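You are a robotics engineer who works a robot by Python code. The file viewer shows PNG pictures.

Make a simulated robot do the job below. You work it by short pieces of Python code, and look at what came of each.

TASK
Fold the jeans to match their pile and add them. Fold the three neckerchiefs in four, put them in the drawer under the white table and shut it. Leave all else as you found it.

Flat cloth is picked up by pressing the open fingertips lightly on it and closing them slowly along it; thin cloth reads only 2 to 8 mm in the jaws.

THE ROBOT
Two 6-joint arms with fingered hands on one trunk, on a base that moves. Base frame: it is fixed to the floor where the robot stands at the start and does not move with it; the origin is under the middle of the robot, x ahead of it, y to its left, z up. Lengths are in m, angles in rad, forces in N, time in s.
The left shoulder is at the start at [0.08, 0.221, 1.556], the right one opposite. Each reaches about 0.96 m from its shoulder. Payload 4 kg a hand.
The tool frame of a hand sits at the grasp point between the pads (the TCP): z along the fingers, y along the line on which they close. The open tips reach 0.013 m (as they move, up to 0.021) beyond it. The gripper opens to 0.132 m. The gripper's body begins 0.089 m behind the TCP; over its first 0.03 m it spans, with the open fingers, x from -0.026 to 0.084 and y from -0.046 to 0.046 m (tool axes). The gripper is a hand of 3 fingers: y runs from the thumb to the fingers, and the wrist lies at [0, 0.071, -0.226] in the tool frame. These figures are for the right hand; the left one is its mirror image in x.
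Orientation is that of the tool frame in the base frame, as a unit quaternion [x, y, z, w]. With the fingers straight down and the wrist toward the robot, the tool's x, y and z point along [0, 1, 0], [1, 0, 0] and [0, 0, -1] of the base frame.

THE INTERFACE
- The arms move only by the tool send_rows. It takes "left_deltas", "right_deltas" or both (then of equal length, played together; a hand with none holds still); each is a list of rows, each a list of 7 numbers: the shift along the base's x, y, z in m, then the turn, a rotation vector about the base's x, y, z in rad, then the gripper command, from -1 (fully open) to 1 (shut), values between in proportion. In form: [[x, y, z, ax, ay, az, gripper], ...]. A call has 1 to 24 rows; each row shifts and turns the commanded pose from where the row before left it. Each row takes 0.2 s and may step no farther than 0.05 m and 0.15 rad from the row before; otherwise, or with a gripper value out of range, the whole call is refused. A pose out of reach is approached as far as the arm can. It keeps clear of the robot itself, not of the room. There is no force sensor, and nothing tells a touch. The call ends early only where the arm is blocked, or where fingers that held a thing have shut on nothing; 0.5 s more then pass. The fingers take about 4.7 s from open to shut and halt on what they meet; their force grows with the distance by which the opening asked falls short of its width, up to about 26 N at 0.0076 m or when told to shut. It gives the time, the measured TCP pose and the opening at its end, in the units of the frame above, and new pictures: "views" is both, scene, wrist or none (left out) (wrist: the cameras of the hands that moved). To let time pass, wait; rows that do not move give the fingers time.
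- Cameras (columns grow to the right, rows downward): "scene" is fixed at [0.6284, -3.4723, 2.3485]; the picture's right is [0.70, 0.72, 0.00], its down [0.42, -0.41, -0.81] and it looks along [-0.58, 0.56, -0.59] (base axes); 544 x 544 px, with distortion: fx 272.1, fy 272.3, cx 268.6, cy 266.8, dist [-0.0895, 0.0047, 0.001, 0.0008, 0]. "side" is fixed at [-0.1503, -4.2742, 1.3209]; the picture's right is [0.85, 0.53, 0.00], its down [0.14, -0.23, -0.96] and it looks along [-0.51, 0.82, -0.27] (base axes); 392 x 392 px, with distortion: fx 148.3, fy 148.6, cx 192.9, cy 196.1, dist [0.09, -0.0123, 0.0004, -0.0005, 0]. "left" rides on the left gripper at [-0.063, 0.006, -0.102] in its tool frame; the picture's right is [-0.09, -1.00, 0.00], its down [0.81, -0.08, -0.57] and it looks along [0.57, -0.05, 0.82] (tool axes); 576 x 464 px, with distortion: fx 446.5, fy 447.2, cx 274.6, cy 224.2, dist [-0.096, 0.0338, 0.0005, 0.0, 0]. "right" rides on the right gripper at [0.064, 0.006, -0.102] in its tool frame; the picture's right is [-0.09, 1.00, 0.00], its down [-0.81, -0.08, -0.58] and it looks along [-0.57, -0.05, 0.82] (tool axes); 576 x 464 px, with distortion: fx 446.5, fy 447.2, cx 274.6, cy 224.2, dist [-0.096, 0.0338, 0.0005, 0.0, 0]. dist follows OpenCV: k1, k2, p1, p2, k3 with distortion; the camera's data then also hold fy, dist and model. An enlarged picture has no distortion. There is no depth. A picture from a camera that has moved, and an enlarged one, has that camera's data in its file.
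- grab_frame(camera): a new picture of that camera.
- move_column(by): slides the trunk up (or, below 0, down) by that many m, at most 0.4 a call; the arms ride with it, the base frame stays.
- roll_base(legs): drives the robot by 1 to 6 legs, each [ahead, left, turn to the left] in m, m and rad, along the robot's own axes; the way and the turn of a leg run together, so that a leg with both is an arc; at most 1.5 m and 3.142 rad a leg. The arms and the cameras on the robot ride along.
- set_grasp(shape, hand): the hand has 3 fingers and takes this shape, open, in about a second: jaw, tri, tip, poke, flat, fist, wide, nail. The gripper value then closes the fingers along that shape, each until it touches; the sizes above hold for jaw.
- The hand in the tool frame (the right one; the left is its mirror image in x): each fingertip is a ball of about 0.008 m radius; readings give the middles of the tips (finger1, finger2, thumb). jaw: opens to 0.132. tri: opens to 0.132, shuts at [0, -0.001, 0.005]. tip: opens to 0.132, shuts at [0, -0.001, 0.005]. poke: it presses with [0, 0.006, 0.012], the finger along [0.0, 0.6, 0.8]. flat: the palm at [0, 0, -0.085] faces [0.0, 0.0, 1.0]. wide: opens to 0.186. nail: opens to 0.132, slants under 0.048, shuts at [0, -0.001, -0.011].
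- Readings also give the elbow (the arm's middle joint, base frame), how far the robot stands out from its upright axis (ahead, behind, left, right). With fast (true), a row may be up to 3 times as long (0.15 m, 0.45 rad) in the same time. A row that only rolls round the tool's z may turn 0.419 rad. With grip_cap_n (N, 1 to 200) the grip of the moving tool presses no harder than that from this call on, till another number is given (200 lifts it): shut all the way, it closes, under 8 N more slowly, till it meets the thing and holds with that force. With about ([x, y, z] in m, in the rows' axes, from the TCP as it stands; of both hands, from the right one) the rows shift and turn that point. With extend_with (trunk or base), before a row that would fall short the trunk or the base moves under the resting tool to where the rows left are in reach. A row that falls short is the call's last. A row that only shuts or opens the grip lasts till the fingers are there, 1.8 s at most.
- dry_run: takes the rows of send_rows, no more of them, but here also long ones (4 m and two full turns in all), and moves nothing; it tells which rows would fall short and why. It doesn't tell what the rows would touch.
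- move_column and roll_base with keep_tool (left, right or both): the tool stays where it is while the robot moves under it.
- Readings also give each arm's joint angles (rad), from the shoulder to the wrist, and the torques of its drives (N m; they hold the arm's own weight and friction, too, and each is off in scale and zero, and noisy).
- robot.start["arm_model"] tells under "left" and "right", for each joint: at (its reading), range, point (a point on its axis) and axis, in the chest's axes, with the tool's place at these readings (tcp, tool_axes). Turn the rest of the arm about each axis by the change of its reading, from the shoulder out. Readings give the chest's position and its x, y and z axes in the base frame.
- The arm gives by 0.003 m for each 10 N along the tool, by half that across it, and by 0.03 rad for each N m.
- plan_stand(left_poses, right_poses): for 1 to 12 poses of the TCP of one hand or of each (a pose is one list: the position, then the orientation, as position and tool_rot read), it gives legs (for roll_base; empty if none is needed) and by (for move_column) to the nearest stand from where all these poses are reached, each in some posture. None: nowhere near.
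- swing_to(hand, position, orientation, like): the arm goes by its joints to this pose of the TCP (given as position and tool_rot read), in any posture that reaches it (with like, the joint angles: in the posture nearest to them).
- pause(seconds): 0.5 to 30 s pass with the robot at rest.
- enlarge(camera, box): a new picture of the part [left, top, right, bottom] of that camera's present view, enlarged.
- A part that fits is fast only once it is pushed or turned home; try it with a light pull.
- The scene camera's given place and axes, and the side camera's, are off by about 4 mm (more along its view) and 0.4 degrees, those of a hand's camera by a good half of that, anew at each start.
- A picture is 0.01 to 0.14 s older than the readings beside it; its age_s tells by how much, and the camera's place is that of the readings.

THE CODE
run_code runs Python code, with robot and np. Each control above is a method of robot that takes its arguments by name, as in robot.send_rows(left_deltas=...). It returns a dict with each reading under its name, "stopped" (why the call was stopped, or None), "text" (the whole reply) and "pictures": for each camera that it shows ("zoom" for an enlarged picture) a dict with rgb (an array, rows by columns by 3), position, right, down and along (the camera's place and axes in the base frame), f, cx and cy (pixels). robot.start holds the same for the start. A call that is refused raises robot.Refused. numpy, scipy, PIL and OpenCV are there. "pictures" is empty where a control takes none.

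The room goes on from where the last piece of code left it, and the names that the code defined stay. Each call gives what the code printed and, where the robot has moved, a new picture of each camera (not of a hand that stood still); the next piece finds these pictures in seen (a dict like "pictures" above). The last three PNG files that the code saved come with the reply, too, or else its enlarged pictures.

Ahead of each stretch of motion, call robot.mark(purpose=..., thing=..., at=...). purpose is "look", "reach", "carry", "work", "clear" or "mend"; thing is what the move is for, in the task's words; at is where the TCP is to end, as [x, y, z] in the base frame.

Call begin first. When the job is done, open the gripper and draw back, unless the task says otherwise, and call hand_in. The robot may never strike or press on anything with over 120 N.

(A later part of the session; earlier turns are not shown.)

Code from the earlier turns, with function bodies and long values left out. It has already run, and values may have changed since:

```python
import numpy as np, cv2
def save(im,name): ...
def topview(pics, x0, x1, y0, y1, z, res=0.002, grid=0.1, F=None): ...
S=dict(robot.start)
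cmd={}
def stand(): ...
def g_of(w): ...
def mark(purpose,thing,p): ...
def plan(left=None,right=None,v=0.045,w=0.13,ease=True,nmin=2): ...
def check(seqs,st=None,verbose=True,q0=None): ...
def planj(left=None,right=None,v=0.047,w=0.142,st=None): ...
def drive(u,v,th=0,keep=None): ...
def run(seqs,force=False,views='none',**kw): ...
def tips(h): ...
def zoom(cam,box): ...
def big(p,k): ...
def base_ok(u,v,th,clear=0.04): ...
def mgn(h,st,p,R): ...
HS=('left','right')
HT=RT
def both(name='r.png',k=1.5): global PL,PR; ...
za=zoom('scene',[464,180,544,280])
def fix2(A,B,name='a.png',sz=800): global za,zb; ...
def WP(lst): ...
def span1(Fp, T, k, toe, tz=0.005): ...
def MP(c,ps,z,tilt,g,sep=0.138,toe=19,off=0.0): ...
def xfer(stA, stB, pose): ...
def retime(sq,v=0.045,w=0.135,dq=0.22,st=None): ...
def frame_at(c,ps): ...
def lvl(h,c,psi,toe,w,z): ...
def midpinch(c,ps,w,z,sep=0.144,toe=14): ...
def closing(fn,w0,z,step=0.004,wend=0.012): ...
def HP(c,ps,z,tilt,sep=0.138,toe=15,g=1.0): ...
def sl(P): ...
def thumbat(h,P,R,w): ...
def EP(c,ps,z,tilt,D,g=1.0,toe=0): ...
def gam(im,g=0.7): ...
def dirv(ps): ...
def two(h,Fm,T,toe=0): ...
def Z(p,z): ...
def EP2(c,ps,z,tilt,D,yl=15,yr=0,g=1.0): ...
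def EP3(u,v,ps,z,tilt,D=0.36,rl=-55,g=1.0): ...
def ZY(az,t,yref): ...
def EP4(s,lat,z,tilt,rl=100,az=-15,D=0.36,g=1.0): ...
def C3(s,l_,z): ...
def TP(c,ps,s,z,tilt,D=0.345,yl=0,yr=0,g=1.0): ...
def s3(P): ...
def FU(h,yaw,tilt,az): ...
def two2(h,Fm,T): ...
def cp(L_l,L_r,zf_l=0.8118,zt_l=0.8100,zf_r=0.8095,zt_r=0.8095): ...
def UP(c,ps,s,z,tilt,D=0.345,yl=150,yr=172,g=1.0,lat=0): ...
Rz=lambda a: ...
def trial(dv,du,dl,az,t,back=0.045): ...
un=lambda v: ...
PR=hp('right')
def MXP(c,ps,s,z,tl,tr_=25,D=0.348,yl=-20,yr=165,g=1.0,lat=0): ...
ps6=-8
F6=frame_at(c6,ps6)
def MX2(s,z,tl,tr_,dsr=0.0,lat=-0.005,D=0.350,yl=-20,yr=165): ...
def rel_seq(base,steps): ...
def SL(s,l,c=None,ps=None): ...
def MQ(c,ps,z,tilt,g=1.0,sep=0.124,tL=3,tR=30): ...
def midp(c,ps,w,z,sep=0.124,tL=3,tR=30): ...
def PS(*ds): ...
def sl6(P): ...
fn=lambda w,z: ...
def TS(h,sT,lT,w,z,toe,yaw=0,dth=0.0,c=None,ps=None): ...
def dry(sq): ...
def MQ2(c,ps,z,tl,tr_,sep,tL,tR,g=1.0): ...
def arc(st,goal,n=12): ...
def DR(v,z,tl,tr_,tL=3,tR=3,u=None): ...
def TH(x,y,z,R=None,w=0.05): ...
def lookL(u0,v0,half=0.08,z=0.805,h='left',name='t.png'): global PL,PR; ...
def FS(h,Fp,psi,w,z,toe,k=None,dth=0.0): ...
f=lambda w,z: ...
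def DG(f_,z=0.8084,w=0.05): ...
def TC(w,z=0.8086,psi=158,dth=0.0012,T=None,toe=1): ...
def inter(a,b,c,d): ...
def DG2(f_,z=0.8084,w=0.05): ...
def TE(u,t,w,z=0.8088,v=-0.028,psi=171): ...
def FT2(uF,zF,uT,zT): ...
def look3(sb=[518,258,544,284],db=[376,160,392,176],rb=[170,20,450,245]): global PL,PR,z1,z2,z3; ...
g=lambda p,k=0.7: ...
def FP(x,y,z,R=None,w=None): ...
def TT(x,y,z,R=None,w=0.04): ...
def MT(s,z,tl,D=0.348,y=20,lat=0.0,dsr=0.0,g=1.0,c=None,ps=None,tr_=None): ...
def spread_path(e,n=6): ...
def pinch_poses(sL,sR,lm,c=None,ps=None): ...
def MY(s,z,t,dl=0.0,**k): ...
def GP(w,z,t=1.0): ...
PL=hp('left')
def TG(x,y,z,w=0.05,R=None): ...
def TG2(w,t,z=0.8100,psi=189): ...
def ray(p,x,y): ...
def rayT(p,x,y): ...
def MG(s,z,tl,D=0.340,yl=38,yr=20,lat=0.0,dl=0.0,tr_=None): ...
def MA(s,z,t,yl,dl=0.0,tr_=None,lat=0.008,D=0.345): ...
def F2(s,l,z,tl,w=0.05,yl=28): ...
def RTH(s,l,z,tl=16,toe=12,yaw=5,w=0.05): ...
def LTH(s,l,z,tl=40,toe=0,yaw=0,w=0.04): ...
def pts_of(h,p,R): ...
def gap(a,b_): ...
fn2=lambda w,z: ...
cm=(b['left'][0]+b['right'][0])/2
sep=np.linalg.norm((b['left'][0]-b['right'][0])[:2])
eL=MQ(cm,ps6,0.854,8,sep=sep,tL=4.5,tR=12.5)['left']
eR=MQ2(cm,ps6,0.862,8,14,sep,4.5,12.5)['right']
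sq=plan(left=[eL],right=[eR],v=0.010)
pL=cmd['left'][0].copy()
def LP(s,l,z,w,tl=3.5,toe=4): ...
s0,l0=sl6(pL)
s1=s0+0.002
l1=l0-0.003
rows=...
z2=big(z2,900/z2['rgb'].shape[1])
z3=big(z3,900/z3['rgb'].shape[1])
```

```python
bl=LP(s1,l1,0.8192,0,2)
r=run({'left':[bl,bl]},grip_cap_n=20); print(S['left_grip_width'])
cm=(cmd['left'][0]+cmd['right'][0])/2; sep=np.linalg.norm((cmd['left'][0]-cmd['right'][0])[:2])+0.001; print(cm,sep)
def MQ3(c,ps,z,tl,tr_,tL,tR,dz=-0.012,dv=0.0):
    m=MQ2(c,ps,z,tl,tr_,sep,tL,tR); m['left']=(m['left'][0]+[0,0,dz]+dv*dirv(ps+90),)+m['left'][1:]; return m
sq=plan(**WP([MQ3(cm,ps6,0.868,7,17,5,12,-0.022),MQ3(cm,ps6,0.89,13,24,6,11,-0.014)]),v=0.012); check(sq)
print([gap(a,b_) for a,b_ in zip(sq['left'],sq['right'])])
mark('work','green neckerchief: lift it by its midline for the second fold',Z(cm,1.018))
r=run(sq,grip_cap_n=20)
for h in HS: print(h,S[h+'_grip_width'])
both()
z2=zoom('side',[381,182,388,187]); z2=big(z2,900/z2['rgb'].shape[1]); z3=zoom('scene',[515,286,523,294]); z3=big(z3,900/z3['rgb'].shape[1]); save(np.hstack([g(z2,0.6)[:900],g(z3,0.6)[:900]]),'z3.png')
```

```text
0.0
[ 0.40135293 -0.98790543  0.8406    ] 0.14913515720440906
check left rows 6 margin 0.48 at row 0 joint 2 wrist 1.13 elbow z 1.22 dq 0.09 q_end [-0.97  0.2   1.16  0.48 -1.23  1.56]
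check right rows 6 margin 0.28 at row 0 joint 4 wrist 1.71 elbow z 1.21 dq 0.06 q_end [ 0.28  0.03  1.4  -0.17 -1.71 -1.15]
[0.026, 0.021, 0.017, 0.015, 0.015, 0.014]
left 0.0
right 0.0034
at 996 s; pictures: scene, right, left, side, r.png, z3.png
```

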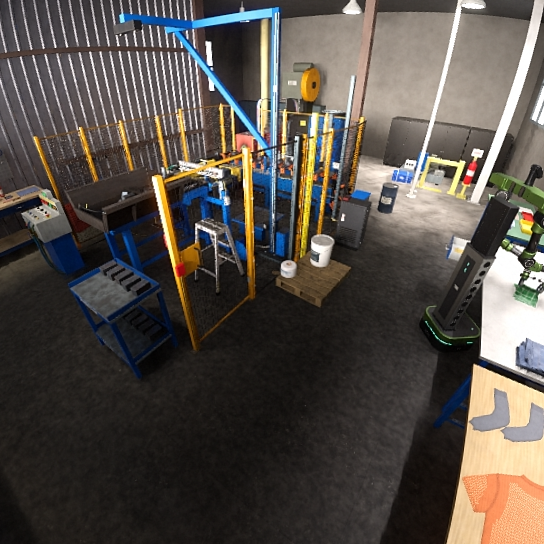

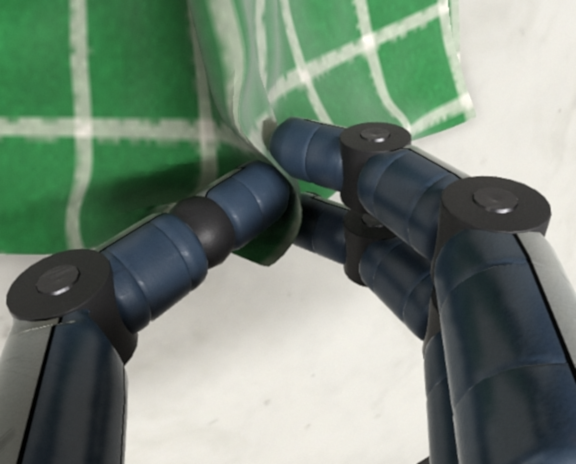

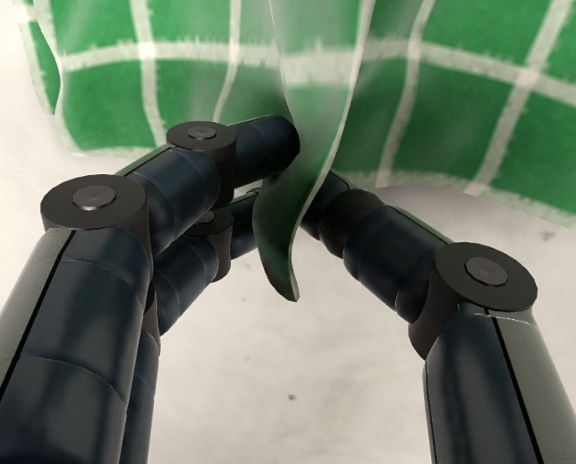

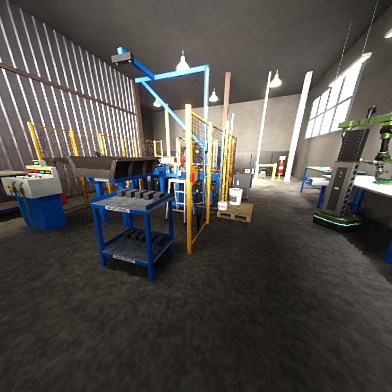

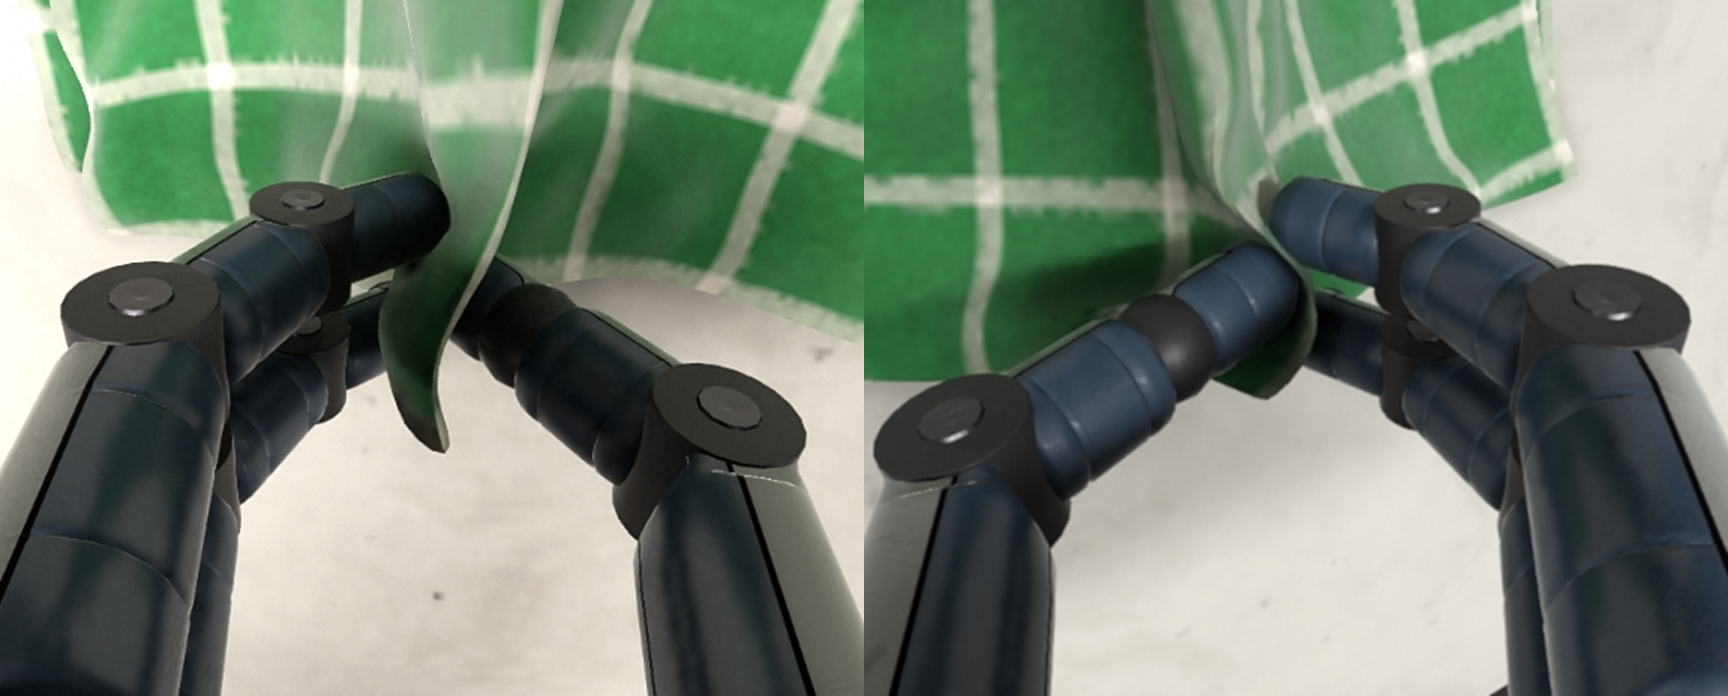

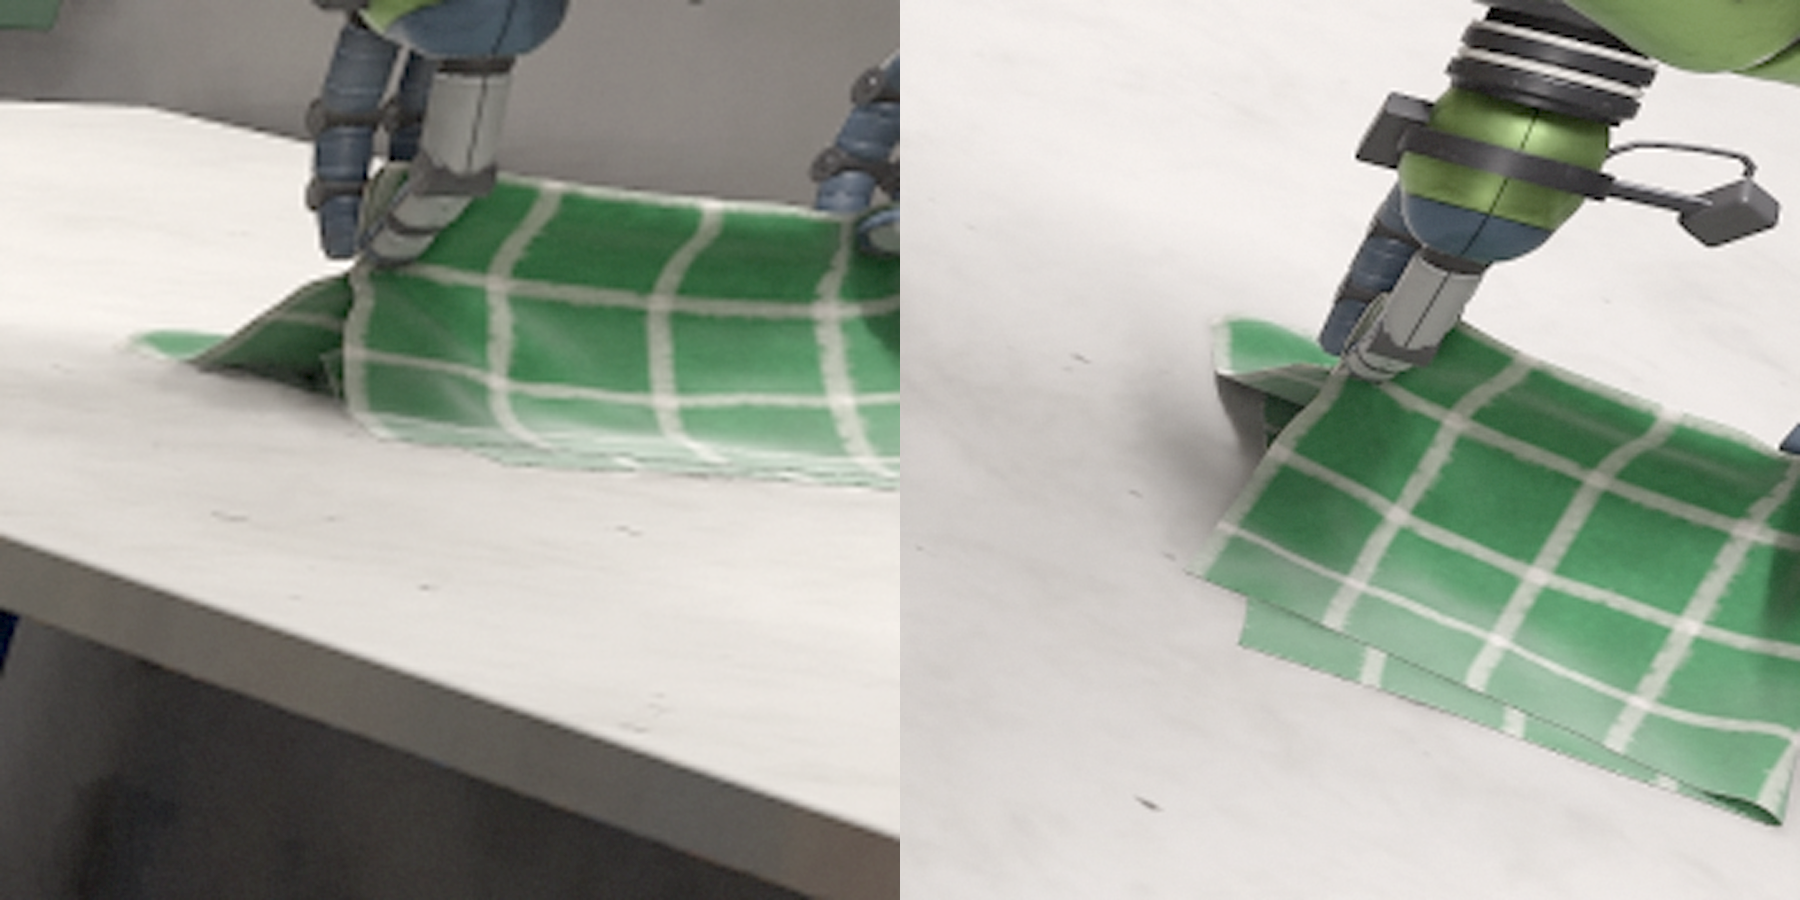

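```python
fix2([506,278,544,312],[370,174,392,192],sz=900)
save(topview([PL,PR,za],0.0,0.32,-0.20,0.26,0.806,res=0.0005,grid=0.05,F=F6),'t.png')
save(topview([za,PR],0.0,0.32,-0.20,0.26,0.808,res=0.0005,grid=0.05,F=F6),'t2.png')
```

```text
at 996 s; pictures: a.png, t.png, t2.png
```

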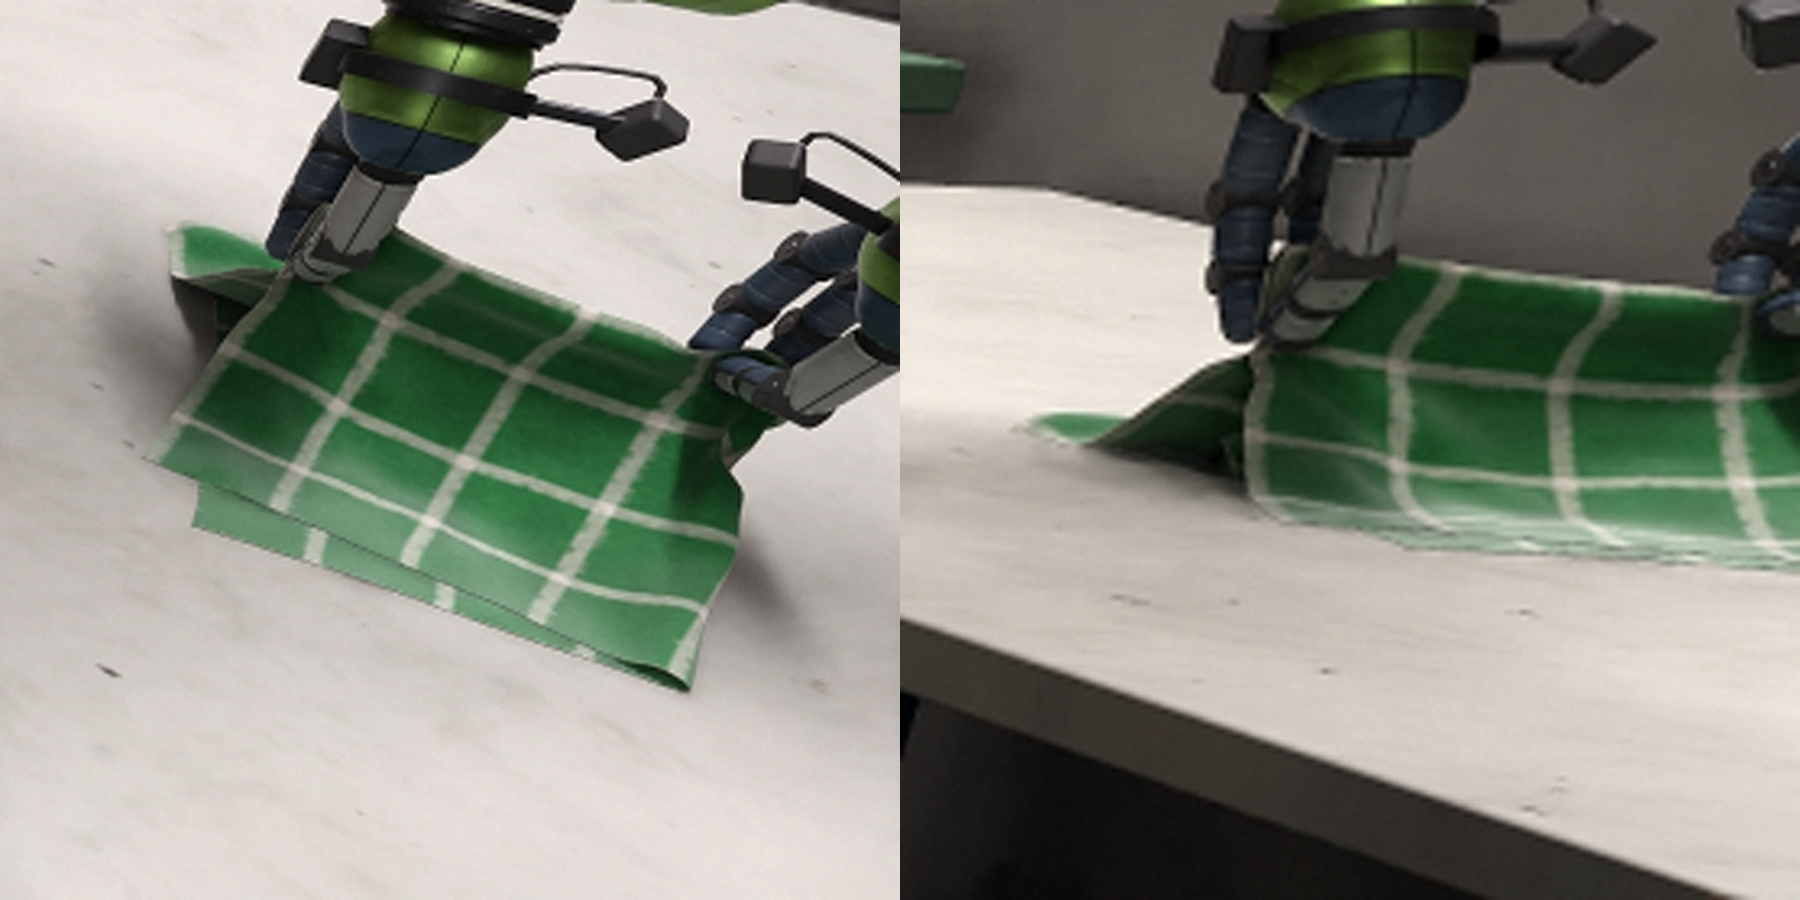

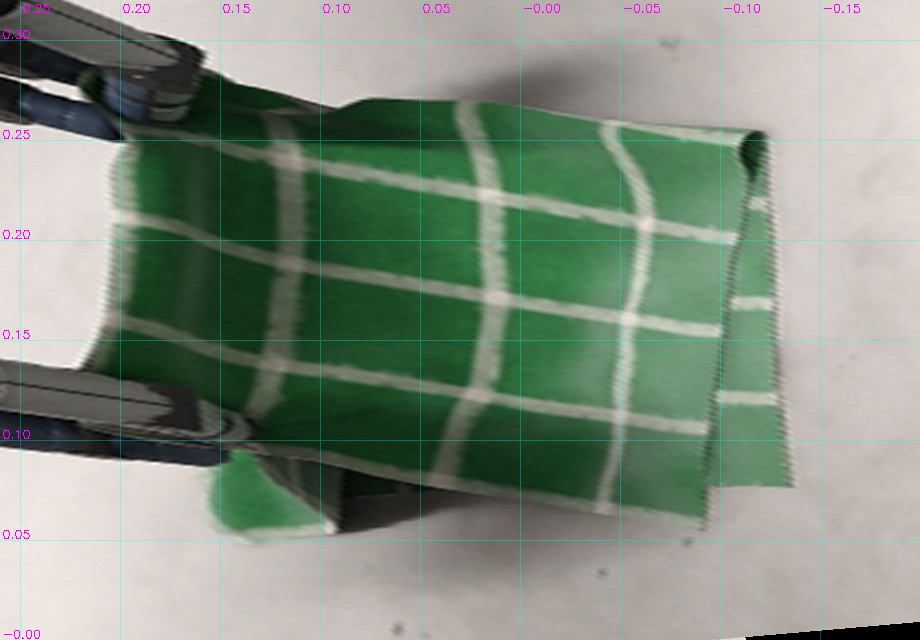

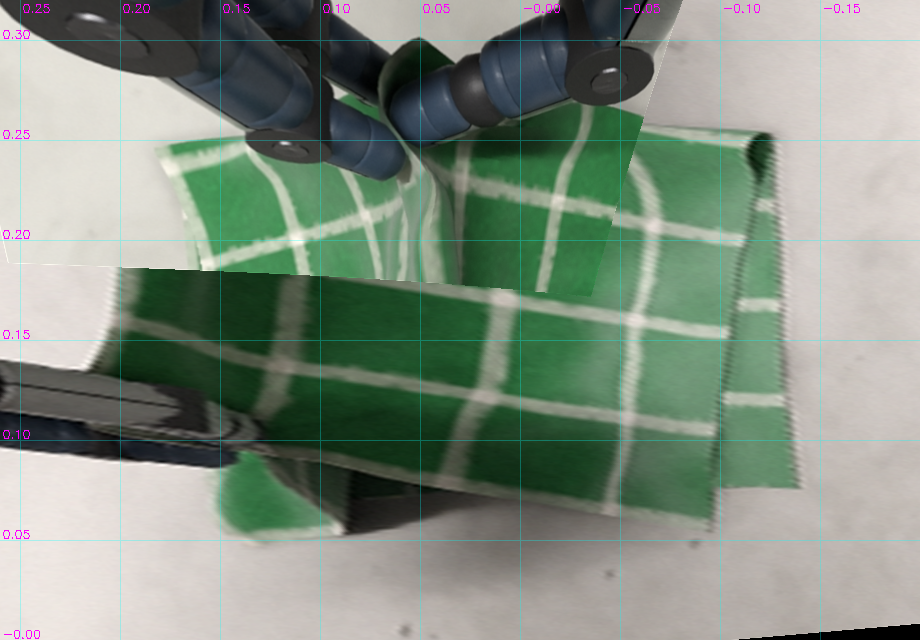

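```python
def EDG(h,sF,l,L,zF=0.8098,zT=0.8090,yaw=0):
    d_=dirv(ps6+yaw); Fm=SL(sF,l); Fm[2]=zF; T=Fm-L*d_; T[2]=zT
    return two(h,Fm,T)
def MH(s,z,tl,D=0.336,lat=0.03,y=0): return MG(s,z,tl,D=D,yl=y,yr=y,lat=lat)
pp=[('left',)+EDG('left',0.258,0.158,0.03)[:2],('right',)+EDG('right',0.266,-0.098,0.03)[:2]]
low=PS(MH(0.245,0.826,12),MH(0.20,0.88,25))
high=PS(MH(0.12,1.0,55),MH(0.075,1.02,62))
for sr in (-0.30,-0.33,-0.36,-0.39):
    b_=SL(sr,0.03)
    for zc in (1.42,1.46,1.50,1.54,1.578):
        s2=(b_[0],b_[1],np.radians(ps6),zc)
        print(sr,zc,base_ok(*s2[:3]),[[round(float(mgn(h,s2,p,R)[0]),2) for h,p,R in q] for q in (pp,low,high)])
```

```text
-0.3 1.42 True [[-0.16, -0.14], [-0.13, -0.13, -0.13, -0.13], [0.08, 0.08, -0.14, -0.14]]
-0.3 1.46 True [[-0.02, -0.0], [-0.01, -0.01, -0.01, -0.01], [0.04, 0.04, -0.17, -0.17]]
-0.3 1.5 True [[0.14, 0.17], [0.13, 0.13, 0.1, 0.1], [0.02, 0.02, -0.18, -0.18]]
-0.3 1.54 True [[-9.0, -9.0], [0.28, 0.28, 0.22, 0.22], [0.01, 0.01, -0.17, -0.17]]
-0.3 1.578 True [[-9.0, -9.0], [0.18, 0.18, 0.34, 0.34], [0.02, 0.02, -0.16, -0.16]]
-0.33 1.42 True [[-0.09, -0.07], [-0.09, -0.09, -0.11, -0.11], [0.15, 0.15, -0.04, -0.04]]
-0.33 1.46 True [[0.06, 0.09], [0.04, 0.04, -0.0, 0.0], [0.13, 0.13, -0.07, -0.07]]
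-0.33 1.5 True [[-0.05, -9.0], [0.19, 0.19, 0.12, 0.12], [0.1, 0.1, -0.09, -0.09]]
-0.33 1.54 True [[-9.0, -9.0], [0.27, 0.27, 0.24, 0.24], [0.09, 0.09, -0.09, -0.09]]
-0.33 1.578 True [[-9.0, -9.0], [-9.0, -9.0, 0.36, 0.36], [0.1, 0.1, -0.08, -0.08]]
-0.36 1.42 True [[-0.0, 0.03], [-0.03, -0.03, -0.09, -0.09], [0.16, 0.16, 0.06, 0.06]]
-0.36 1.46 True [[-0.01, -9.0], [0.11, 0.11, 0.02, 0.02], [0.21, 0.21, 0.02, 0.02]]
-0.36 1.5 True [[-9.0, -9.0], [0.28, 0.28, 0.14, 0.14], [0.19, 0.19, -0.0, -0.0]]
-0.36 1.54 True [[-9.0, -9.0], [-9.0, -9.0, 0.26, 0.26], [0.17, 0.17, -0.01, -0.01]]
-0.36 1.578 True [[-9.0, -9.0], [-9.0, -9.0, 0.39, 0.39], [0.18, 0.18, -0.0, -0.0]]
-0.39 1.42 True [[-0.14, -9.0], [0.04, 0.04, -0.06, -0.06], [0.15, 0.15, 0.14, 0.14]]
-0.39 1.46 True [[-9.0, -9.0], [0.21, 0.21, 0.05, 0.05], [0.28, 0.28, 0.11, 0.11]]
-0.39 1.5 True [[-9.0, -9.0], [-9.0, -9.0, 0.17, 0.17], [0.27, 0.27, 0.08, 0.08]]
-0.39 1.54 True [[-9.0, -9.0], [-9.0, -9.0, 0.3, 0.3], [0.25, 0.25, 0.07, 0.07]]
-0.39 1.578 True [[-9.0, -9.0], [-9.0, -9.0, 0.43, 0.43], [0.25, 0.25, 0.08, 0.08]]
at 996 s; pictures: none, as the robot has not moved
```

```python
for yw in (0,15,30):
  pp=[('left',)+EDG('left',0.258,0.158,0.044,yaw=yw)[:2],('right',)+EDG('right',0.266,-0.098,0.044,yaw=-yw)[:2],('left',)+EDG('left',0.258,0.158,0.022,yaw=yw)[:2],('right',)+EDG('right',0.266,-0.098,0.022,yaw=-yw)[:2]]
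  for sr in (-0.22,-0.25,-0.28):
    b_=SL(sr,0.03); o=[]
    for zc in (1.50,1.52,1.54,1.56,1.578):
        s2=(b_[0],b_[1],np.radians(ps6),zc)
        o.append(round(float(min(mgn(h,s2,p,R)[0] for h,p,R in pp)),2))
    print(yw,sr,b_[:2].round(3),base_ok(*s2[:3]),o)
b_=SL(-0.25,0.03)
for zc in (1.55,1.578):
    s2=(b_[0],b_[1],np.radians(ps6),zc)
    for a in [(0.25,0.86,15),(0.25,0.92,30),(0.25,0.97,42),(0.25,1.02,55),(0.20,1.02,62),(0.25,1.02,65)]:
        print(zc,a,[round(float(mgn(h,s2,p,R)[0]),2) for h,p,R in PS(MH(*a))])
```

```text
0 -0.22 [ 0.026 -0.931] True [-0.02, 0.05, 0.12, 0.2, 0.29]
0 -0.25 [-0.003 -0.926] True [0.01, 0.09, 0.17, 0.23, -0.14]
0 -0.28 [-0.033 -0.922] True [0.07, 0.16, 0.12, -9.0, -9.0]
15 -0.22 [ 0.026 -0.931] True [0.03, 0.09, 0.16, 0.24, 0.32]
15 -0.25 [-0.003 -0.926] True [0.06, 0.13, 0.21, 0.26, -0.02]
15 -0.28 [-0.033 -0.922] True [0.11, 0.19, 0.16, -9.0, -9.0]
30 -0.22 [ 0.026 -0.931] True [0.1, 0.17, 0.23, 0.31, 0.38]
30 -0.25 [-0.003 -0.926] True [0.13, 0.2, 0.27, 0.31, 0.09]
30 -0.28 [-0.033 -0.922] True [0.18, 0.25, 0.23, -9.0, -9.0]
1.55 (0.25, 0.86, 15) [0.16, 0.16]
1.55 (0.25, 0.92, 30) [0.22, 0.22]
1.55 (0.25, 0.97, 42) [0.33, 0.33]
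1.55 (0.25, 1.02, 55) [0.23, 0.23]
1.55 (0.2, 1.02, 62) [0.03, 0.03]
1.55 (0.25, 1.02, 65) [0.15, 0.15]
1.578 (0.25, 0.86, 15) [0.25, 0.25]
1.578 (0.25, 0.92, 30) [0.3, 0.3]
1.578 (0.25, 0.97, 42) [0.35, 0.35]
1.578 (0.25, 1.02, 55) [0.23, 0.23]
1.578 (0.2, 1.02, 62) [0.04, 0.04]
1.578 (0.25, 1.02, 65) [0.15, 0.15]
at 996 s; pictures: none, as the robot has not moved
```

```python
def addg(m,w): return {h:(m[h][0],m[h][1],g_of(w) if w>0 else 1.0) for h in m}
rows=[MQ3(cm,ps6,0.884,11,21,6,11,-0.016),MQ3(cm,ps6,0.874,8,17,5,12,-0.02),addg(MQ3(cm,ps6,0.866,6,13,5,12,-0.022),0.016),addg(MQ3(cm,ps6,0.864,5,11,5,12,-0.02),0.026),addg(MQ3(cm,ps6,0.866,5,11,5,12,-0.018),0.036),addg(MQ3(cm,ps6,0.872,6,12,5,12,-0.014),0.044),addg(MQ3(cm,ps6,0.89,10,18,6,12,-0.008),0.044)]
sq=WP(rows); check(sq)
mark('mend','green neckerchief: set it down, the left hand missed the lower layer',rows[-1]['left'][0])
r=run(sq,grip_cap_n=20)
for h in HS: print(h,S[h+'_grip_width'])
fix2([506,278,544,312],[370,174,392,192],sz=900); both()
```

```text
check left rows 7 margin 0.63 at row 3 joint 2 wrist 1.17 elbow z 1.22 dq 0.13 q_end [-0.94  0.19  1.19  0.54 -1.25  1.53]
check right rows 7 margin 0.22 at row 5 joint 4 wrist 1.72 elbow z 1.21 dq 0.13 q_end [ 0.23  0.07  1.35 -0.24 -1.78 -1.11]
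left 0.0436
right 0.043
at 998 s; pictures: scene, right, left, side, a.png, r.png
```

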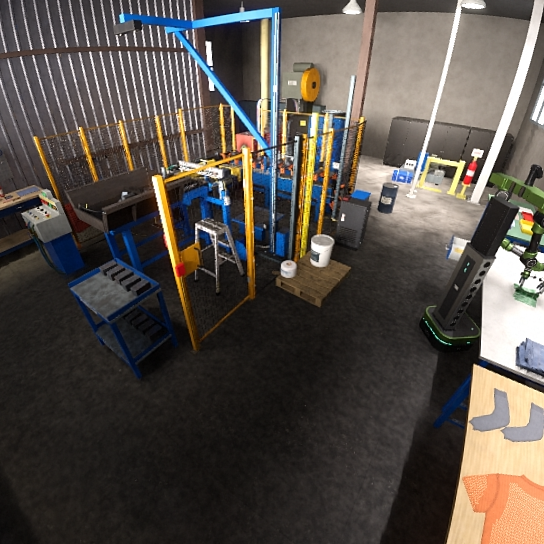

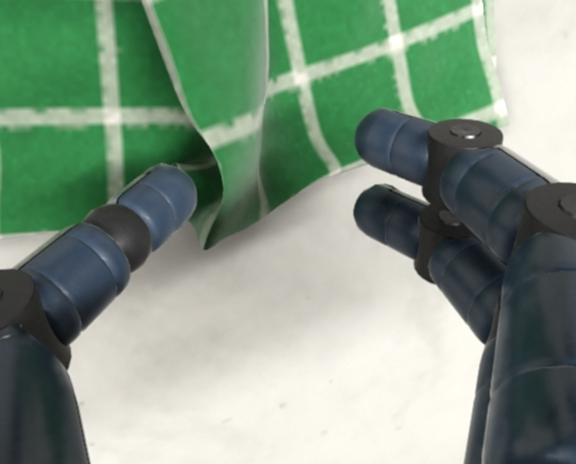

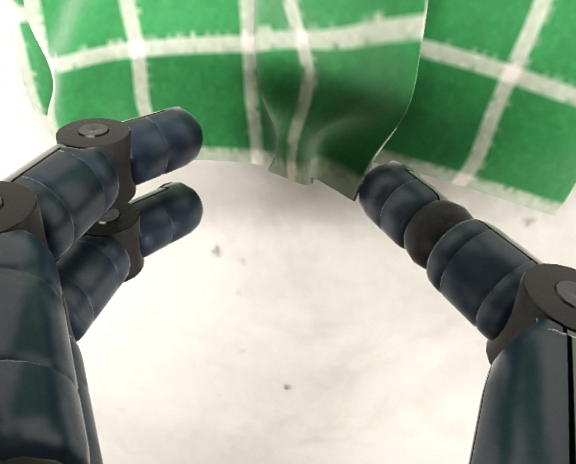

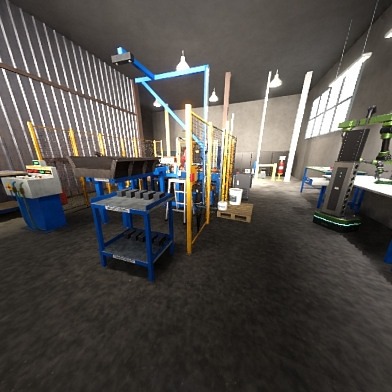

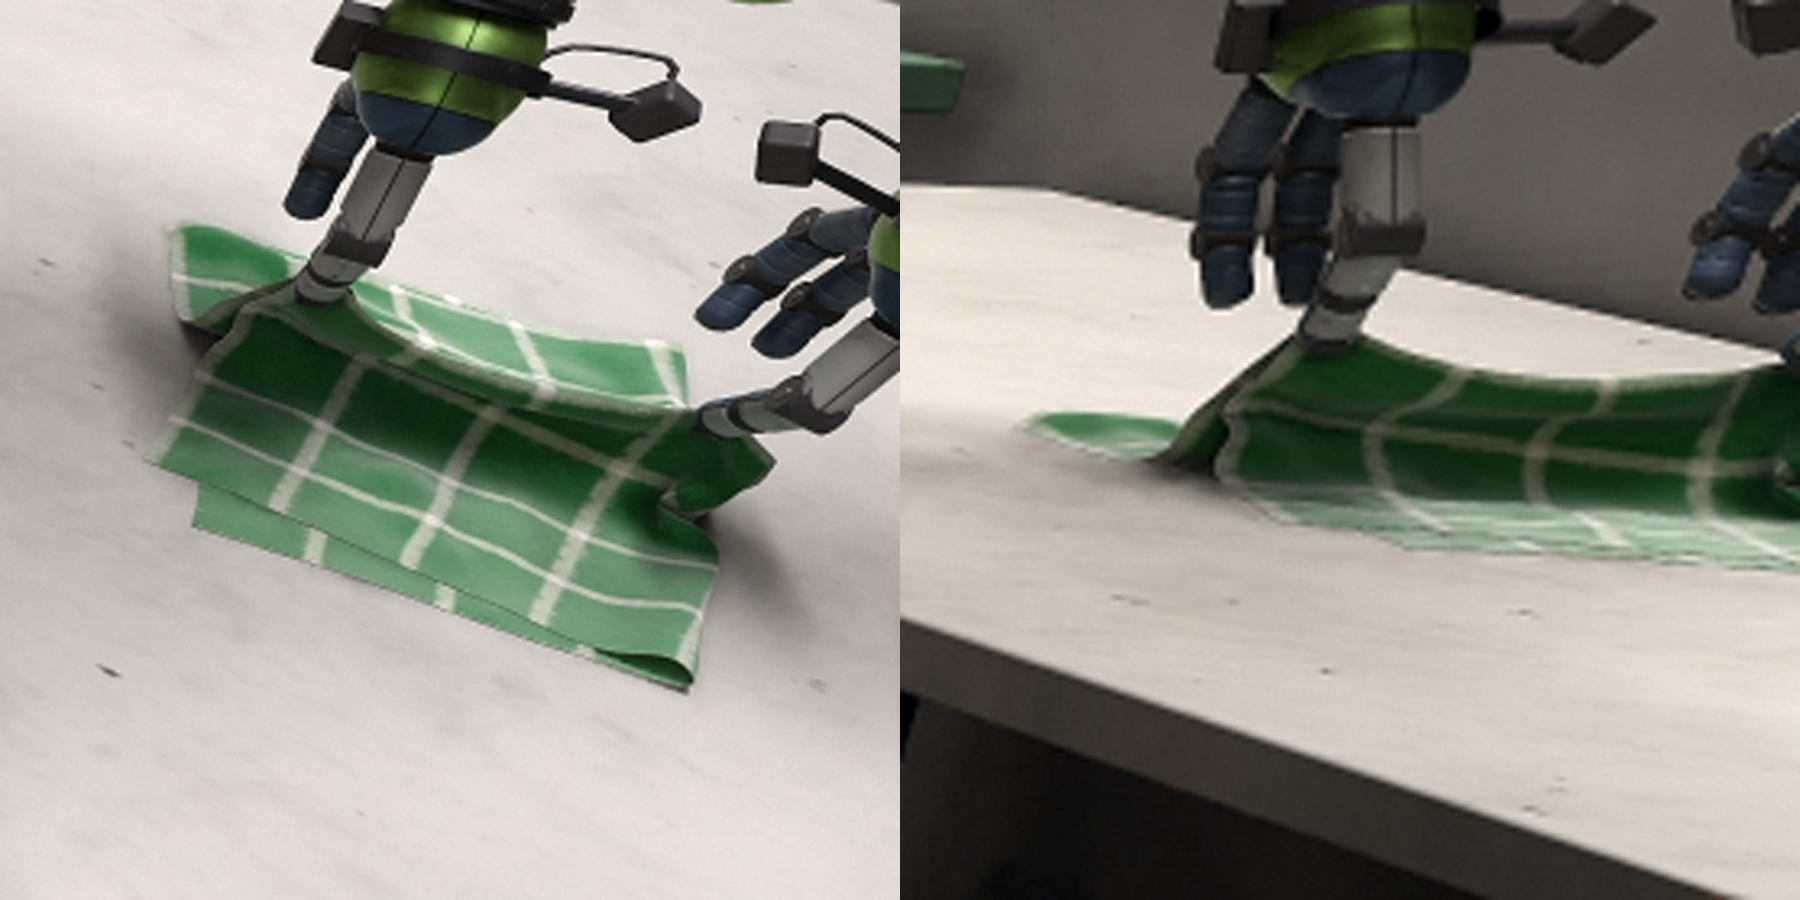

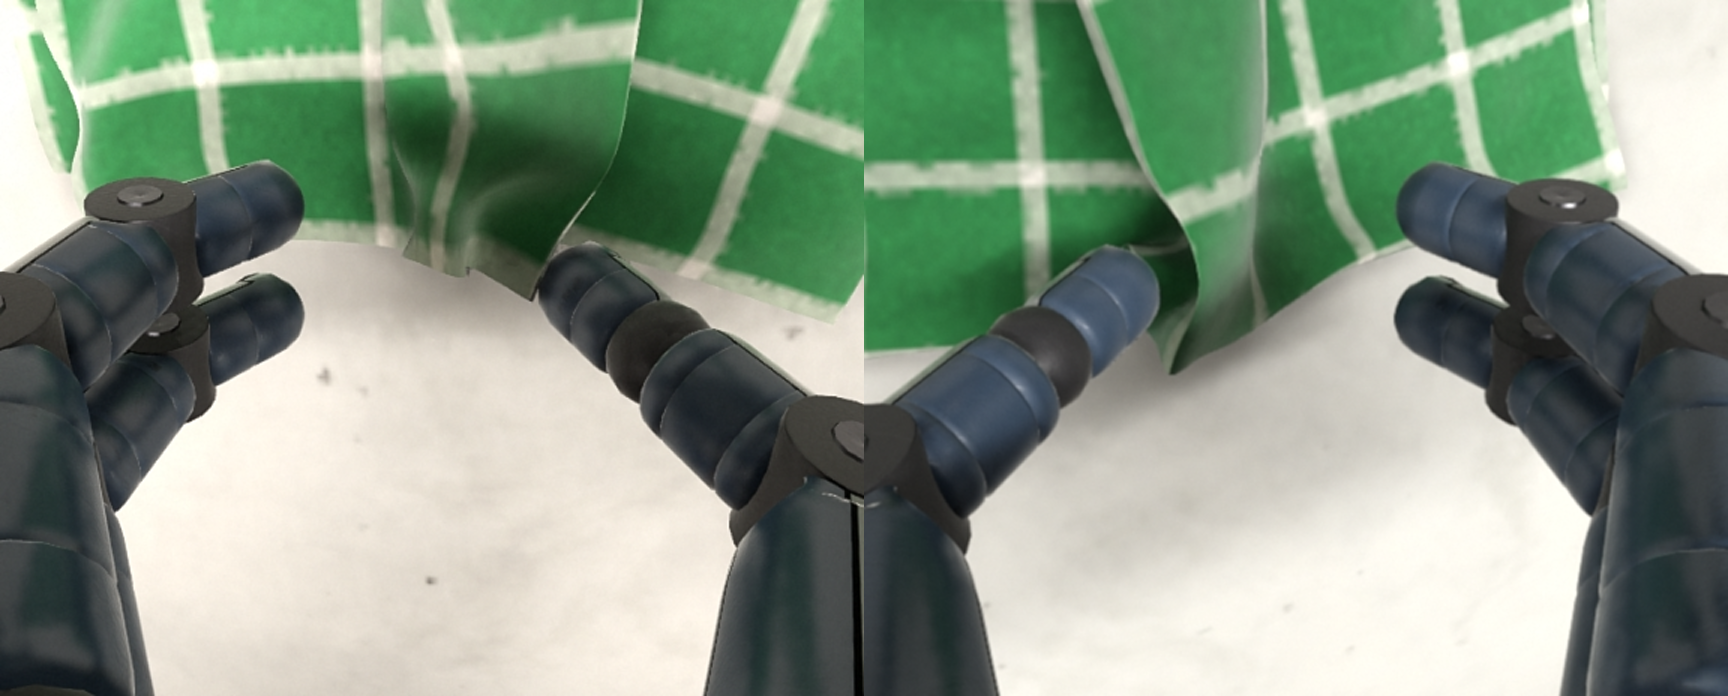

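```python
b_=SL(-0.228,0.03); stT=(b_[0],b_[1],np.radians(ps6),stand()[3]); st=stand(); print(stT)
print([base_ok(*s,clear=0.03) for s in arc(st,stT)])
def HV(h,s,l,z,tl,w=0.027):
    p=SL(s,l); p[2]=z; return (p,HT(h,ps6,tl,0),g_of(w))
hv={'left':HV('left',0.24,0.16,0.905,24),'right':HV('right',0.245,-0.10,0.905,24)}
tg={h:xfer(stT,st,hv[h]) for h in HS}
up=addg(MQ3(cm,ps6,0.915,15,26,6,12,-0.004),0.04)
for h in HS: print(h,tg[h][0].round(3),mgn(h,st,*tg[h][:2]))
sq=retime(planj(left=[up['left'],tg['left']],right=[up['right'],tg['right']]))
check(sq); print(dry(sq)); print([gap(a,b_) for a,b_ in zip(sq['left'],sq['right'])])
for k in range(0,len(sq['left']),2): print(k,sq['left'][k][0].round(3),sq['right'][k][0].round(3))
```

```text
(np.float64(0.018394073355723916), np.float64(-0.929560490918858), np.float64(-0.13962634015954636), 1.5784)
[True, True, True, True, True, True, True, True, True, True, True, True]
left [ 0.25  -0.657  0.905] (np.float64(0.24041374309257635), array([-0.24741391, -0.01487917,  1.50890475,  0.06941333, -1.76671626,
        0.25156355]))
right [ 0.413 -0.86   0.905] (np.float64(0.24183634683448152), array([-2.44694040e-01, -1.72605278e-03,  1.49410992e+00,  6.84755777e-02,
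       -1.76529365e+00,  2.48669620e-01]))
check left rows 11 margin 0.24 at row 10 joint 4 wrist 1.28 elbow z 1.20 dq 0.21 q_end [-0.25 -0.01  1.51  0.07 -1.77  0.25]
check right rows 11 margin 0.23 at row 0 joint 4 wrist 1.77 elbow z 1.20 dq 0.21 q_end [-0.24 -0.    1.49  0.07 -1.77  0.25]
[]
[0.014, 0.016, 0.023, 0.031, 0.04, 0.05, 0.059, 0.068, 0.076, 0.084, 0.088]
0 [ 0.328 -0.98   0.895] [ 0.476 -0.999  0.901]
2 [ 0.325 -0.924  0.927] [ 0.468 -0.975  0.917]
4 [ 0.324 -0.839  0.935] [ 0.465 -0.942  0.915]
6 [ 0.31  -0.756  0.93 ] [ 0.457 -0.907  0.911]
8 [ 0.28  -0.69   0.917] [ 0.436 -0.877  0.906]
10 [ 0.25  -0.657  0.905] [ 0.413 -0.86   0.905]
at 998 s; pictures: scene, side
```

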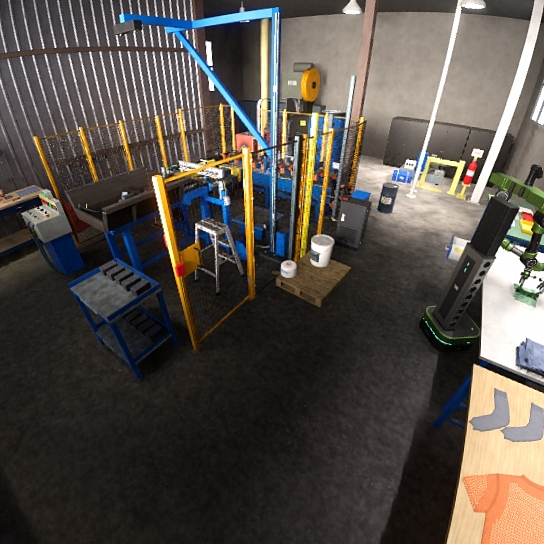

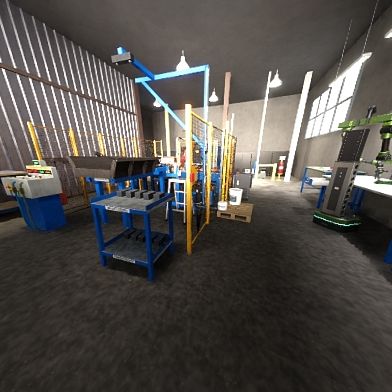

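```python
mark('mend','green neckerchief: ends of the folded edge, to hang the layers straight',EDG('right',0.266,-0.098,0.044)[0])
r=run(sq)
r=drive(*stT[:3]); print(stand(), r.get('stopped'))
fix2([506,278,544,312],[370,174,392,192],sz=900); both()
save(topview([za,PL,PR],0.0,0.34,-0.20,0.26,0.806,res=0.0005,grid=0.05,F=F6),'t.png')
for h in HS: print(h,[sl6(t).tolist() for t in tips(h)],[t[2].round(4) for t in tips(h)])
```

```text
(np.float64(0.018853058839080127), np.float64(-0.9276889630541102), np.float64(-0.1392364627549462), 1.5784) None
left [[0.2615, 0.1478], [0.2622, 0.1718], [0.222, 0.1607]] [np.float64(0.9085), np.float64(0.9091), np.float64(0.8927)]
right [[0.2659, -0.088], [0.2654, -0.1119], [0.2254, -0.1004]] [np.float64(0.9104), np.float64(0.9085), np.float64(0.8926)]
at 1004 s; pictures: scene, right, left, side, a.png, r.png, t.png
```

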